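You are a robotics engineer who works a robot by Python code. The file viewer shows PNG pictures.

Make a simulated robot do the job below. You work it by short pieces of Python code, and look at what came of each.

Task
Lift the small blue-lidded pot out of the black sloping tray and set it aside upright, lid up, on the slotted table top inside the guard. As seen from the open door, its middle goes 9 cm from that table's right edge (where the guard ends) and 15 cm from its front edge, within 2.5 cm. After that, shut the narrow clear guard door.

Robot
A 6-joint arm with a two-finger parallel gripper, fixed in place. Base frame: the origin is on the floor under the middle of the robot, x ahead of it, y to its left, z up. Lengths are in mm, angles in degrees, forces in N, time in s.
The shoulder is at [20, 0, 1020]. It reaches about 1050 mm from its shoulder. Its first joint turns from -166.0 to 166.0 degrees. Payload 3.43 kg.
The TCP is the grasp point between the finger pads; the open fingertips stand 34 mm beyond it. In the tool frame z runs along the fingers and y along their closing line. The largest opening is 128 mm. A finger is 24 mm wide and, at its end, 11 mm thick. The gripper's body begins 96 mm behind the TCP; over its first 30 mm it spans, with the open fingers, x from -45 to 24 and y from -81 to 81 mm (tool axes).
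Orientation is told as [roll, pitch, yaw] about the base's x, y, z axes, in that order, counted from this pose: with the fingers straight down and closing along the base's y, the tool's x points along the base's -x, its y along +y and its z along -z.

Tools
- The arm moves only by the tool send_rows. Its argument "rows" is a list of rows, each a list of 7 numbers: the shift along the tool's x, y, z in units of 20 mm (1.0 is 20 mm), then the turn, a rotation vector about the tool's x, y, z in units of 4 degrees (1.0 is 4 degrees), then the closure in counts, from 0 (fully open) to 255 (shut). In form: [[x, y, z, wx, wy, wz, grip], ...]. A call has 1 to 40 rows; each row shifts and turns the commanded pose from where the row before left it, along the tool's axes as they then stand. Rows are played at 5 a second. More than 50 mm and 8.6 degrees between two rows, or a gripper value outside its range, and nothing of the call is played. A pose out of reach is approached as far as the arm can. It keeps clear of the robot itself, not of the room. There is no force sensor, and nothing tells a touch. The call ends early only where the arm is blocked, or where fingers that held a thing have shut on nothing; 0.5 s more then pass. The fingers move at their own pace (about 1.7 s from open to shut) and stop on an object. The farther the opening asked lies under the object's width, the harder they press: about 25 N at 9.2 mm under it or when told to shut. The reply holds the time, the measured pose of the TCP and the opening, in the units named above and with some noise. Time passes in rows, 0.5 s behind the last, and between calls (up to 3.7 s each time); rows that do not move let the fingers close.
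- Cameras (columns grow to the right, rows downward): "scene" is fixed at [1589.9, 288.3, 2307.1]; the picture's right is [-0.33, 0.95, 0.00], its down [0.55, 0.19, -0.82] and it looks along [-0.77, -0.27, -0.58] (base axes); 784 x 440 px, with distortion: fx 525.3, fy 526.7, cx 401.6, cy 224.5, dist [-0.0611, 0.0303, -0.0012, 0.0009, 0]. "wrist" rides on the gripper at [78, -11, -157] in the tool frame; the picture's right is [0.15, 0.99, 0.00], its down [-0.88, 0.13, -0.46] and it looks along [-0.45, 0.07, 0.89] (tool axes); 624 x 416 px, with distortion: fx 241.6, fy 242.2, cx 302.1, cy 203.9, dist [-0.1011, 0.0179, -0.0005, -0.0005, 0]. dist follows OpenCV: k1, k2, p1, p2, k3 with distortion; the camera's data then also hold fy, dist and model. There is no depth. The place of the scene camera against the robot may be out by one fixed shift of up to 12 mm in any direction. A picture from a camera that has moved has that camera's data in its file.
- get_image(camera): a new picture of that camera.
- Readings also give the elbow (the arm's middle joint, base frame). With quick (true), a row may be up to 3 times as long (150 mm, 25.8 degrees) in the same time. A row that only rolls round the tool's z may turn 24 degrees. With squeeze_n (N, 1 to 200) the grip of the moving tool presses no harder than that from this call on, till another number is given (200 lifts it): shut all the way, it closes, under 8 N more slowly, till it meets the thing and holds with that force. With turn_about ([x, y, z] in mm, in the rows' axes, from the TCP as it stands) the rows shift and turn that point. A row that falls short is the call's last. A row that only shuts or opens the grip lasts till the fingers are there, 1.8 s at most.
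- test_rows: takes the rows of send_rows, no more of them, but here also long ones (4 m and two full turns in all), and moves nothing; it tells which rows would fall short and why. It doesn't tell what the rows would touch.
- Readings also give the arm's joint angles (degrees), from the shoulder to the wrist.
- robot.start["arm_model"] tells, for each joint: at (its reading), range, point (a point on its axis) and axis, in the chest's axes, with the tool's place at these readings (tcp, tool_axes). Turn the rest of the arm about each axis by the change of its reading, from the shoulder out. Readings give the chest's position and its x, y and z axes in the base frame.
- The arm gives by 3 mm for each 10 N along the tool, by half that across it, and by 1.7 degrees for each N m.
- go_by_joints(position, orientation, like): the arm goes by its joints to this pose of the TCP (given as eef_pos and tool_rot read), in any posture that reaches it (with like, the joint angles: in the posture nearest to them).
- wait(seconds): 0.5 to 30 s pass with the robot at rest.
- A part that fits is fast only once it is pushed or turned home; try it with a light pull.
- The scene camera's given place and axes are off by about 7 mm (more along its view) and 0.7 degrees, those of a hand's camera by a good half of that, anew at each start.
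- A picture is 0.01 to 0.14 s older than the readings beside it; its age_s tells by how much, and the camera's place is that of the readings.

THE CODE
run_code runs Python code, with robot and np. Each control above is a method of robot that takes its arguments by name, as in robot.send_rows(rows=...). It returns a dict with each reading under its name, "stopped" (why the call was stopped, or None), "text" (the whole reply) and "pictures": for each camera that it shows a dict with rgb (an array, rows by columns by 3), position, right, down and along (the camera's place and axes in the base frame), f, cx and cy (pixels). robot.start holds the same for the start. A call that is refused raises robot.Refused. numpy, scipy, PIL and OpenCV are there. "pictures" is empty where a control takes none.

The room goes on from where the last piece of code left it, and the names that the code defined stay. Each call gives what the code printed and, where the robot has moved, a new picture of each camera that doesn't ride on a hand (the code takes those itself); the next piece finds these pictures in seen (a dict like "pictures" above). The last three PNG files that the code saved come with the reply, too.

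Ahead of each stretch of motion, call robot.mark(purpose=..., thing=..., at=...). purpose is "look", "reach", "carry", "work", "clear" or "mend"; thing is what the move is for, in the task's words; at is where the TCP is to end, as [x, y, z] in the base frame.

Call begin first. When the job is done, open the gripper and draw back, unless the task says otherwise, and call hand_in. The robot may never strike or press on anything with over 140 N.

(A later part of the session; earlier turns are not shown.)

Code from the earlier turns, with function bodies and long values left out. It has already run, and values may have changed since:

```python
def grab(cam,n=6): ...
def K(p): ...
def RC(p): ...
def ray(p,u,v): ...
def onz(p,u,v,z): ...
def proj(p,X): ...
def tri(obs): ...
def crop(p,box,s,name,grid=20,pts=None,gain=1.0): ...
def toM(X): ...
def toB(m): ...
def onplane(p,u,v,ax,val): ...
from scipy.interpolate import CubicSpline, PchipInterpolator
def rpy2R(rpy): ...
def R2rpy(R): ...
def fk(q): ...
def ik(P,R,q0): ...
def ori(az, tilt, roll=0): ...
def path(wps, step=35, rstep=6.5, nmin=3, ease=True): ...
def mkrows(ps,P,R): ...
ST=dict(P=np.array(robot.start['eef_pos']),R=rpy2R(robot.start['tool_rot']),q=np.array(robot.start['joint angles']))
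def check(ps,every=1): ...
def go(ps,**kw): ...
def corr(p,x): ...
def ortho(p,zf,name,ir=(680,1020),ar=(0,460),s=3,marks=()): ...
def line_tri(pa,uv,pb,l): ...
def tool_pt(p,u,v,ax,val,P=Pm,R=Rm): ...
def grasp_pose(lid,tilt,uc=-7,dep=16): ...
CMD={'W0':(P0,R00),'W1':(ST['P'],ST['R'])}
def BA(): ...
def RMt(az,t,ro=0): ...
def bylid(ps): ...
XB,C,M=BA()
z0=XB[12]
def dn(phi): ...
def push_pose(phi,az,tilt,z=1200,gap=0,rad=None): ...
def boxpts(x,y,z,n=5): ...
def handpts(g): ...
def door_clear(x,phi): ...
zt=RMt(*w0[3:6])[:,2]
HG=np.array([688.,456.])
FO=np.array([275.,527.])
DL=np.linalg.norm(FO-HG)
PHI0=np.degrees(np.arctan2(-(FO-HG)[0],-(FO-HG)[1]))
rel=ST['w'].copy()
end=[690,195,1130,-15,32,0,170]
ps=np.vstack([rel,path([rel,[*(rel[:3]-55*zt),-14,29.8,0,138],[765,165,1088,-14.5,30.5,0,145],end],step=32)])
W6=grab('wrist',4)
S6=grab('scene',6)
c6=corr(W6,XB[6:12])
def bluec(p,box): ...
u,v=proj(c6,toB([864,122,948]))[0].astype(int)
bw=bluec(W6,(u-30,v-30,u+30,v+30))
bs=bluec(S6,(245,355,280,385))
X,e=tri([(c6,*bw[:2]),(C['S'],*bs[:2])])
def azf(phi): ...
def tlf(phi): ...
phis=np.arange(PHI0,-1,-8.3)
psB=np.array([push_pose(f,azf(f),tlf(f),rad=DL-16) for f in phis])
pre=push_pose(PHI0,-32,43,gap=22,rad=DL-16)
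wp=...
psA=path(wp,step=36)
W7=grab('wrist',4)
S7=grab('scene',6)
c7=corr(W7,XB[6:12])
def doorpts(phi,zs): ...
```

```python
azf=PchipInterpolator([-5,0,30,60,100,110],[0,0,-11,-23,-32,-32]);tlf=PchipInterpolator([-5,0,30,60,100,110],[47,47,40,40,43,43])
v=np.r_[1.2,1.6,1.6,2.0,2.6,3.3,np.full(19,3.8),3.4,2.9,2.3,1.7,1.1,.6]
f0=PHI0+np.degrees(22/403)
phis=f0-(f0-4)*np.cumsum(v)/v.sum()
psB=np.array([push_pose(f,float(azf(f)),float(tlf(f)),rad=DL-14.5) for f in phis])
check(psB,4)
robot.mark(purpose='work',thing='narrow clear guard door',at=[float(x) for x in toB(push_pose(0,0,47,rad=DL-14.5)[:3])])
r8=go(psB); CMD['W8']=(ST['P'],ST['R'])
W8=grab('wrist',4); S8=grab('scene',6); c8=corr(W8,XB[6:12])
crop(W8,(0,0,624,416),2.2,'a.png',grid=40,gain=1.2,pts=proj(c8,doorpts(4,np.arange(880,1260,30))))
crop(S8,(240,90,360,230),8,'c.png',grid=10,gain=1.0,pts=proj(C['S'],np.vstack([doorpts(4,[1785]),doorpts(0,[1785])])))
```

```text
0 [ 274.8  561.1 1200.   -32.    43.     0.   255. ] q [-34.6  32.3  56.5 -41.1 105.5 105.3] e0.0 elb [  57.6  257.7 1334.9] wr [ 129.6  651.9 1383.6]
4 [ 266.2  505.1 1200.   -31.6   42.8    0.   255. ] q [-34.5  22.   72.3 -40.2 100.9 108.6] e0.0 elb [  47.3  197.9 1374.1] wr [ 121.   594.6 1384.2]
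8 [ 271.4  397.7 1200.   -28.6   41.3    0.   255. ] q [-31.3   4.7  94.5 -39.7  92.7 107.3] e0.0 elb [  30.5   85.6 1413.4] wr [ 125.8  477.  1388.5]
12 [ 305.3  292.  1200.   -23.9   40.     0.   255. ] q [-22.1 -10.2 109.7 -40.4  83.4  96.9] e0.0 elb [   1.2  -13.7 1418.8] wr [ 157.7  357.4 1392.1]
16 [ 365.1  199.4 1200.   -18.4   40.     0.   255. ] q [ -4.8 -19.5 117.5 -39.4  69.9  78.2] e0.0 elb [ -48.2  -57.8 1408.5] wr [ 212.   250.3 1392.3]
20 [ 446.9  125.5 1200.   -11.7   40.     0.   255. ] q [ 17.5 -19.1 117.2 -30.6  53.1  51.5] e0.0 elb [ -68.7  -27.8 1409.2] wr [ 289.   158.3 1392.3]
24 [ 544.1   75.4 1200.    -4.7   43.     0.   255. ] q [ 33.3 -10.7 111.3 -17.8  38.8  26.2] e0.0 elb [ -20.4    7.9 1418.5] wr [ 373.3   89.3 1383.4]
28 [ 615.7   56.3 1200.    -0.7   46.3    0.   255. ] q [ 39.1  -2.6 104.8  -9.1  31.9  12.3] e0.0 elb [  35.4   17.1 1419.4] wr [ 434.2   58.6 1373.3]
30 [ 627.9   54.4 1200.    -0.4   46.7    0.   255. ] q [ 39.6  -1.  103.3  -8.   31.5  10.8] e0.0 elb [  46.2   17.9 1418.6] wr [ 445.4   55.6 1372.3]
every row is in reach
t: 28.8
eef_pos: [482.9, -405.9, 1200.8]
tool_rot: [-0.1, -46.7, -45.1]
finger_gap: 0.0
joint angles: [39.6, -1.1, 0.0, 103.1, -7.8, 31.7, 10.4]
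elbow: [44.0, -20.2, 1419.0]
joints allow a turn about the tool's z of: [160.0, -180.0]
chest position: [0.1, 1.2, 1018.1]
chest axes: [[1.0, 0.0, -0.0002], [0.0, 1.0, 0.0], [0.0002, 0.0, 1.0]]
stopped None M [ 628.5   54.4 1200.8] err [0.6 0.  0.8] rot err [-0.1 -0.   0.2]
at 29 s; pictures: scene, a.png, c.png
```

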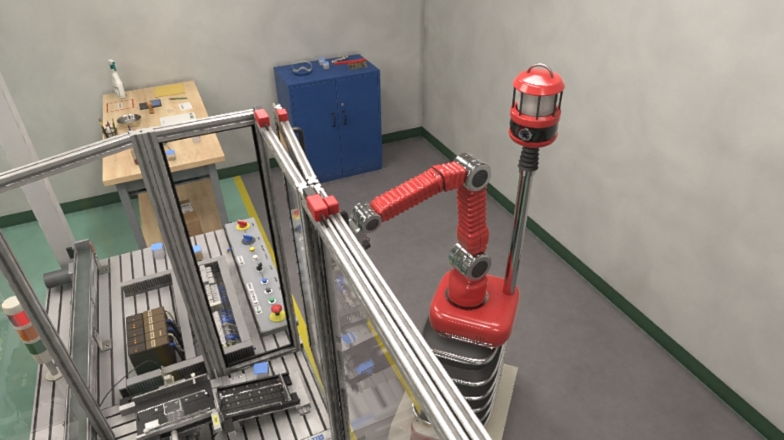

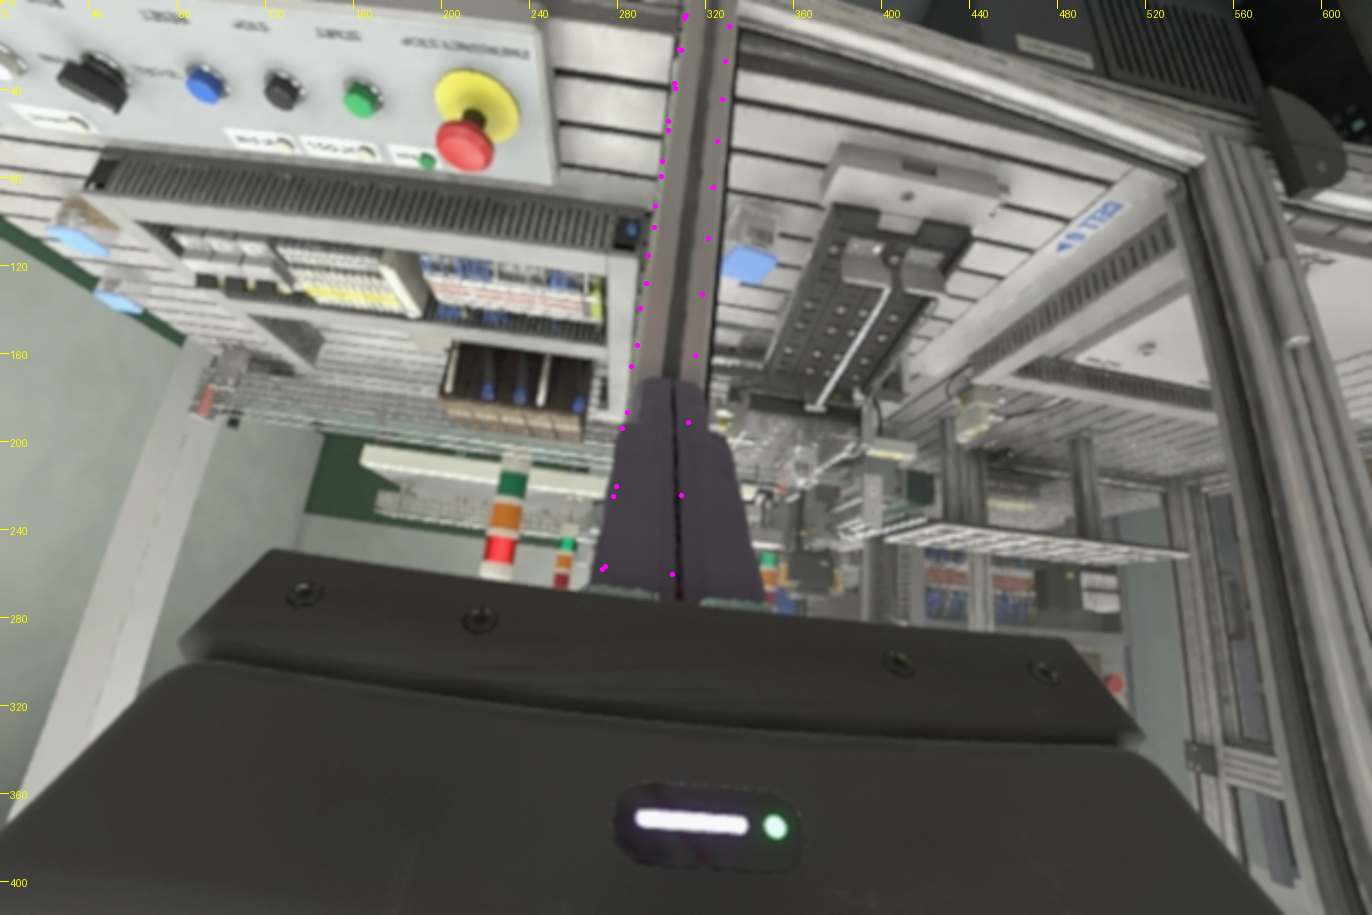

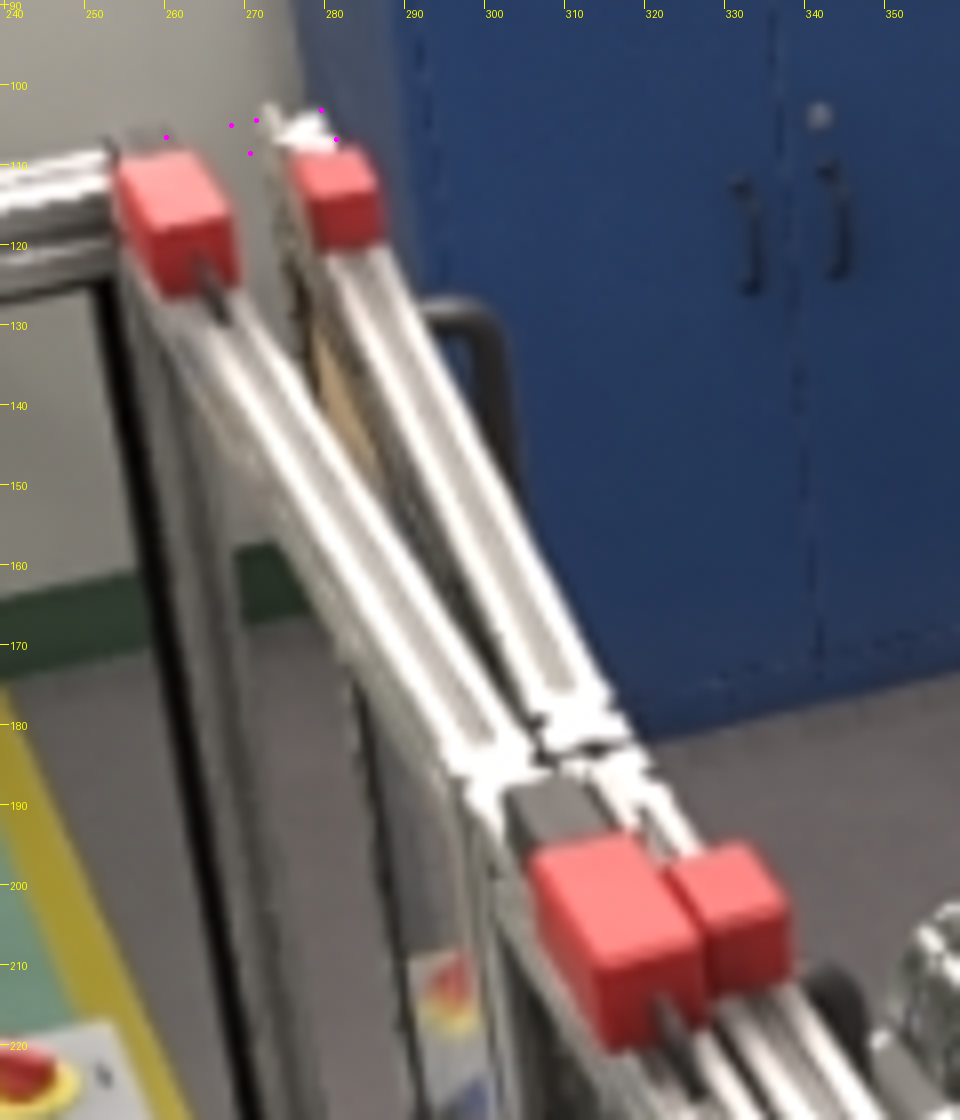

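```python
w0=ST['w'].copy();w1=w0.copy();w1[0]+=34;w1[1]=53;w1[3]=0;w1[4]=47
robot.mark(purpose='work',thing='narrow clear guard door',at=[float(x) for x in toB(w1[:3])])
r9=go(np.array([w0+(w1-w0)*f for f in (.12,.34,.56,.75,.9,1)]))
W9=grab('wrist',4); S9=grab('scene',6); c9=corr(W9,XB[6:12])
crop(W9,(0,0,624,416),2.2,'a.png',grid=40,gain=1.2)
crop(S9,(240,90,360,230),8,'c.png',grid=10,gain=1.0,pts=proj(C['S'],doorpts(0,[1785])))
```

```text
t: 30.6
eef_pos: [503.7, -429.7, 1200.0]
tool_rot: [0.2, -46.6, -45.3]
finger_gap: 0.0
joint angles: [40.4, 3.3, 0.0, 98.2, -5.9, 32.2, 8.3]
elbow: [69.8, -43.1, 1414.3]
joints allow a turn about the tool's z of: [160.0, -180.0]
chest position: [-0.3, 1.4, 1018.1]
chest axes: [[1.0, 0.0, 0.0002], [0.0, 1.0, -0.0003], [-0.0002, 0.0003, 1.0]]
stopped None M [ 660.    52.3 1200. ] err [-1.9 -0.7  0. ] rot err [ 0.1  0.4 -0.2]
at 31 s; pictures: scene, a.png, c.png
```

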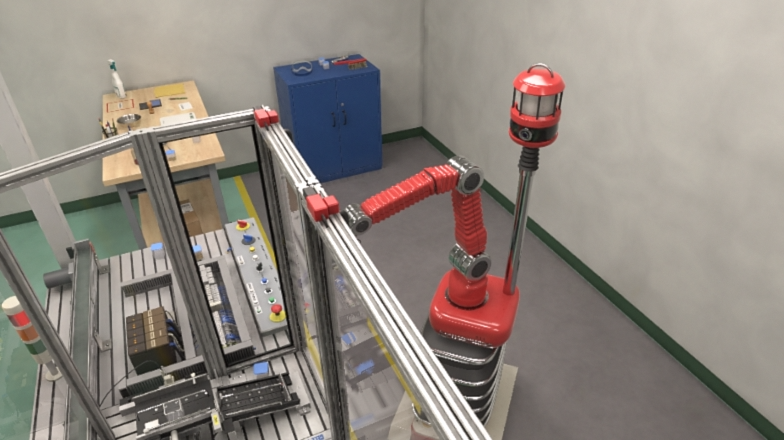

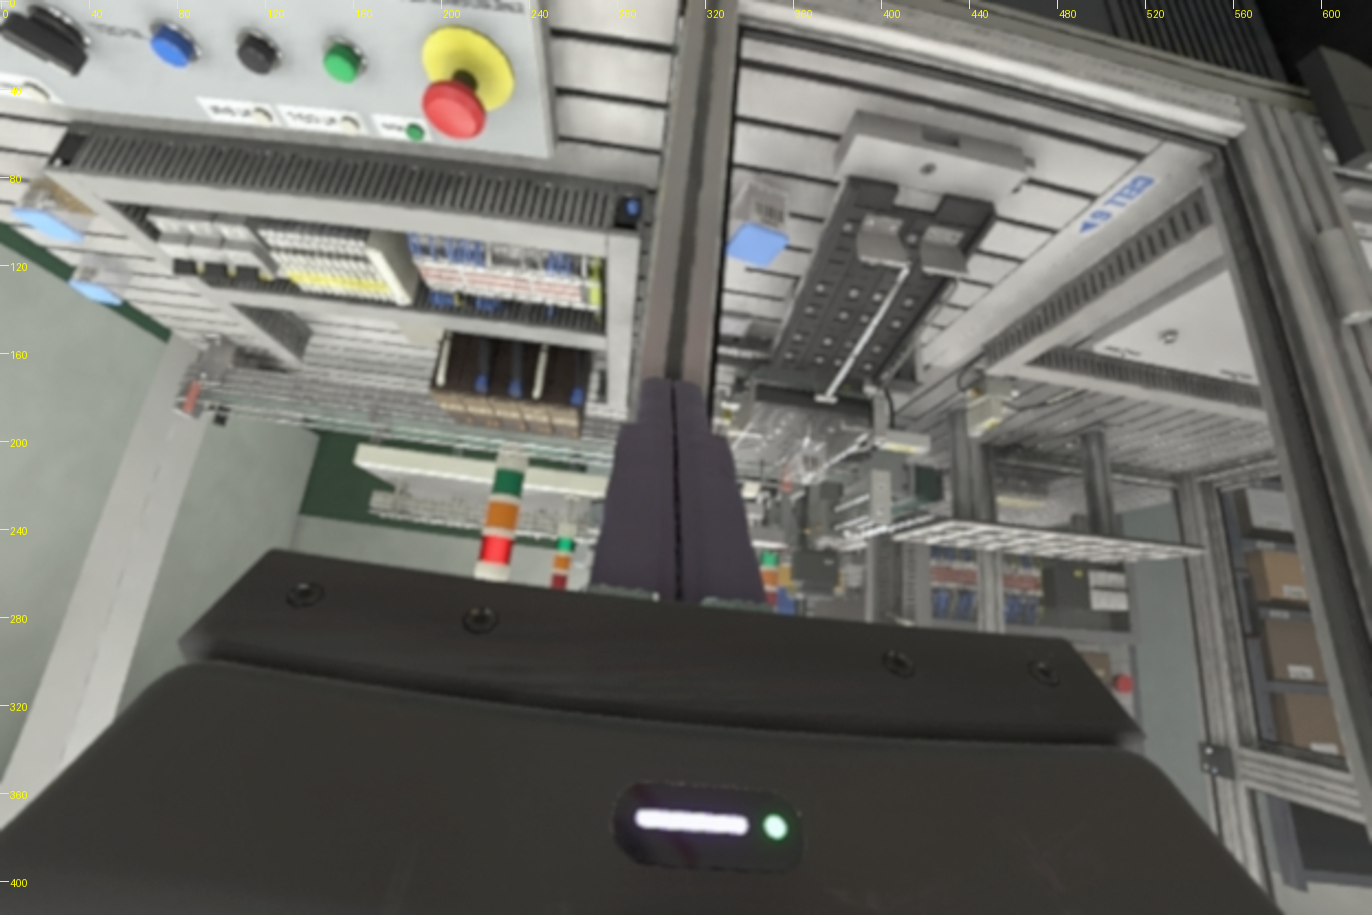

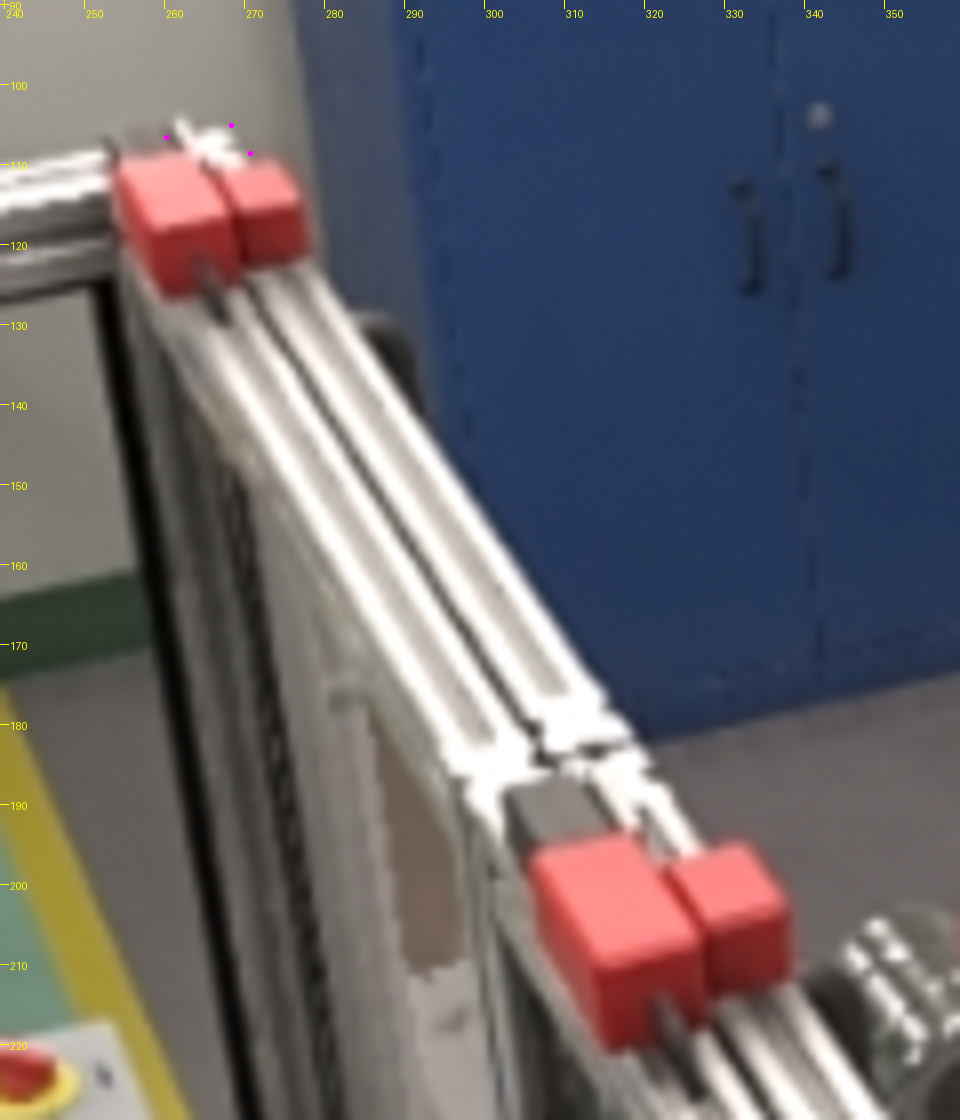

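```python
end=[500,75,1250,3,36,0,0]
robot.mark(purpose='clear',thing='narrow clear guard door',at=[float(x) for x in toB(end[:3])])
r10=go(path([ST['w'],[635,54,1204,0,46,0,255],end],step=22))
W10=grab('wrist',4); S10=grab('scene',6); c10=corr(W10,XB[6:12])
crop(W10,(0,0,624,416),2.2,'a.png',grid=40,gain=1.2)
crop(S10,(240,90,360,230),8,'c.png',grid=10,gain=1.0,pts=proj(C['S'],doorpts(0,[1785])))
print(np.abs(S10['rgb'][95:190,250:320].astype(int)-S9['rgb'][95:190,250:320]).mean())
print(bluec(S10,(245,355,280,385)),bs)
```

```text
t: 33.0
eef_pos: [406.9, -301.2, 1251.3]
tool_rot: [-0.1, -36.3, -41.9]
finger_gap: 127.9
joint angles: [36.1, -14.2, 0.0, 104.4, -4.3, 53.9, 7.3]
elbow: [-29.8, 32.7, 1412.3]
joints allow a turn about the tool's z of: [160.0, -180.0]
chest position: [0.0, 1.2, 1018.1]
chest axes: [[1.0, 0.0, -0.0001], [0.0, 1.0, 0.0], [0.0001, 0.0, 1.0]]
stopped None M [ 500.7   74.7 1251.3] err [ 0.7 -0.3  1.3] rot err [-0.1 -0.3  0. ]
0.3526315789473684
(np.float64(260.47222222222223), np.float64(367.6458333333333), 144) (np.float64(260.4342105263158), np.float64(367.6907894736842), 152)
at 33 s; pictures: scene, a.png, c.png
```

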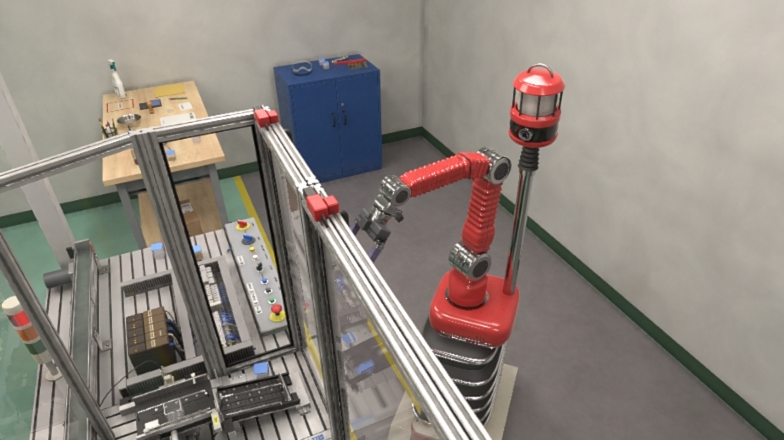

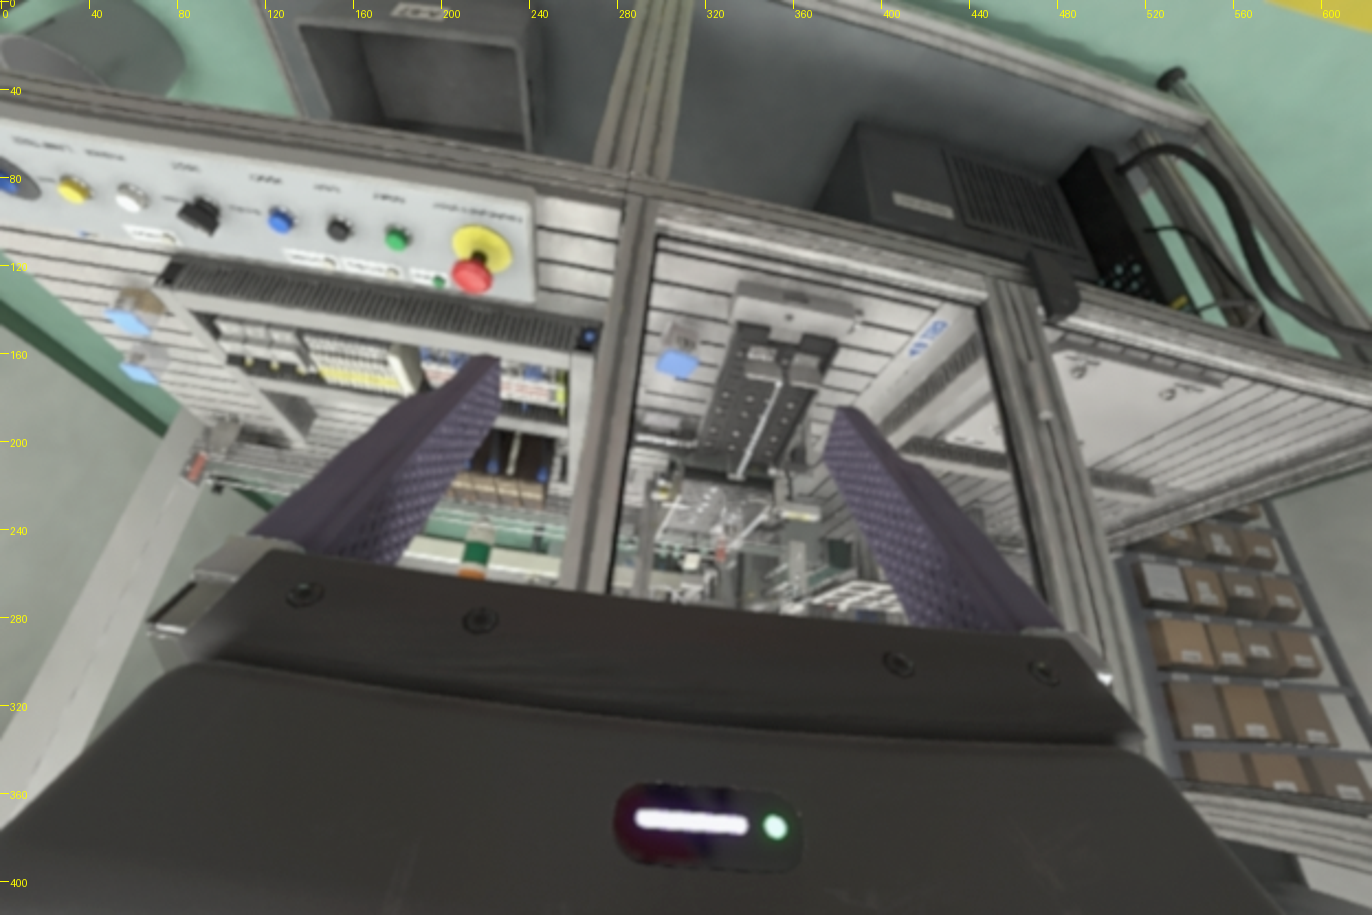

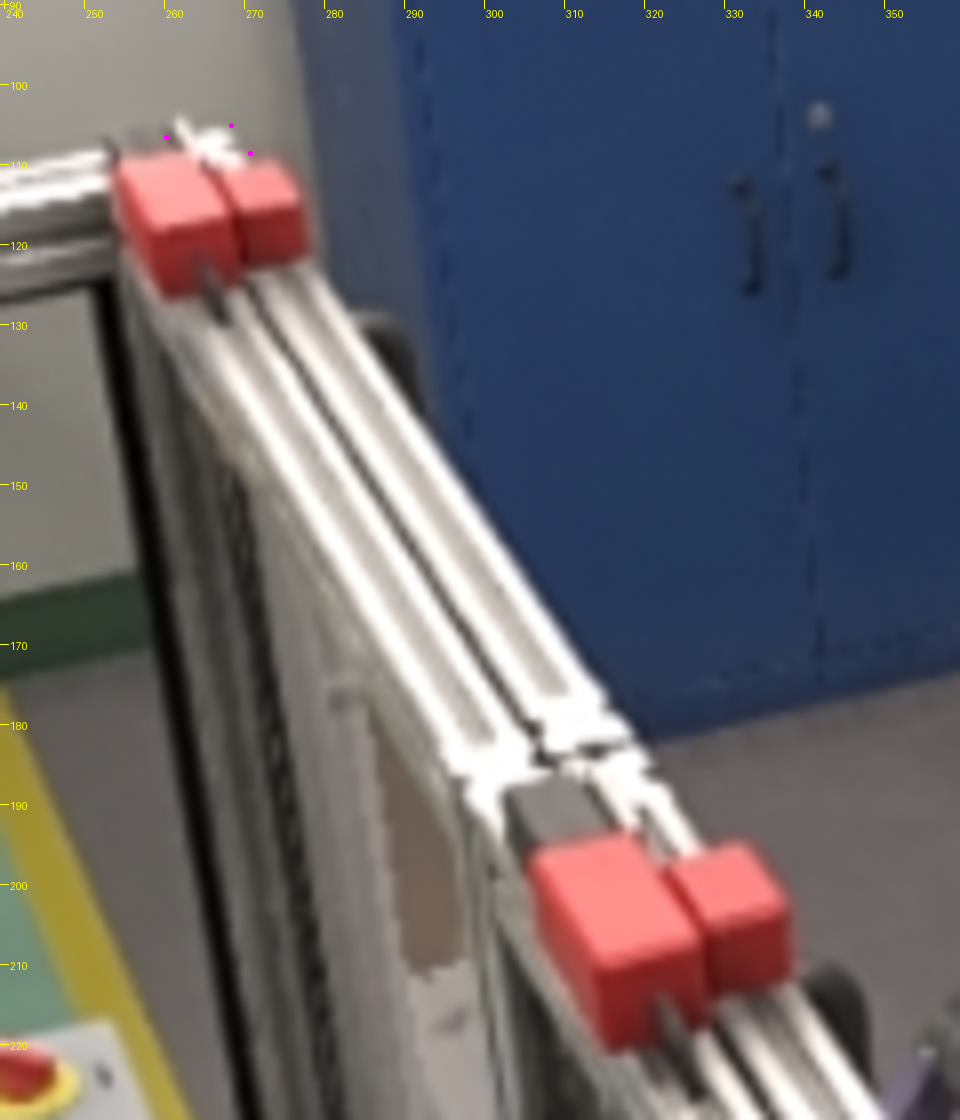

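Request:
hand_in()

```text
Handed in.
```

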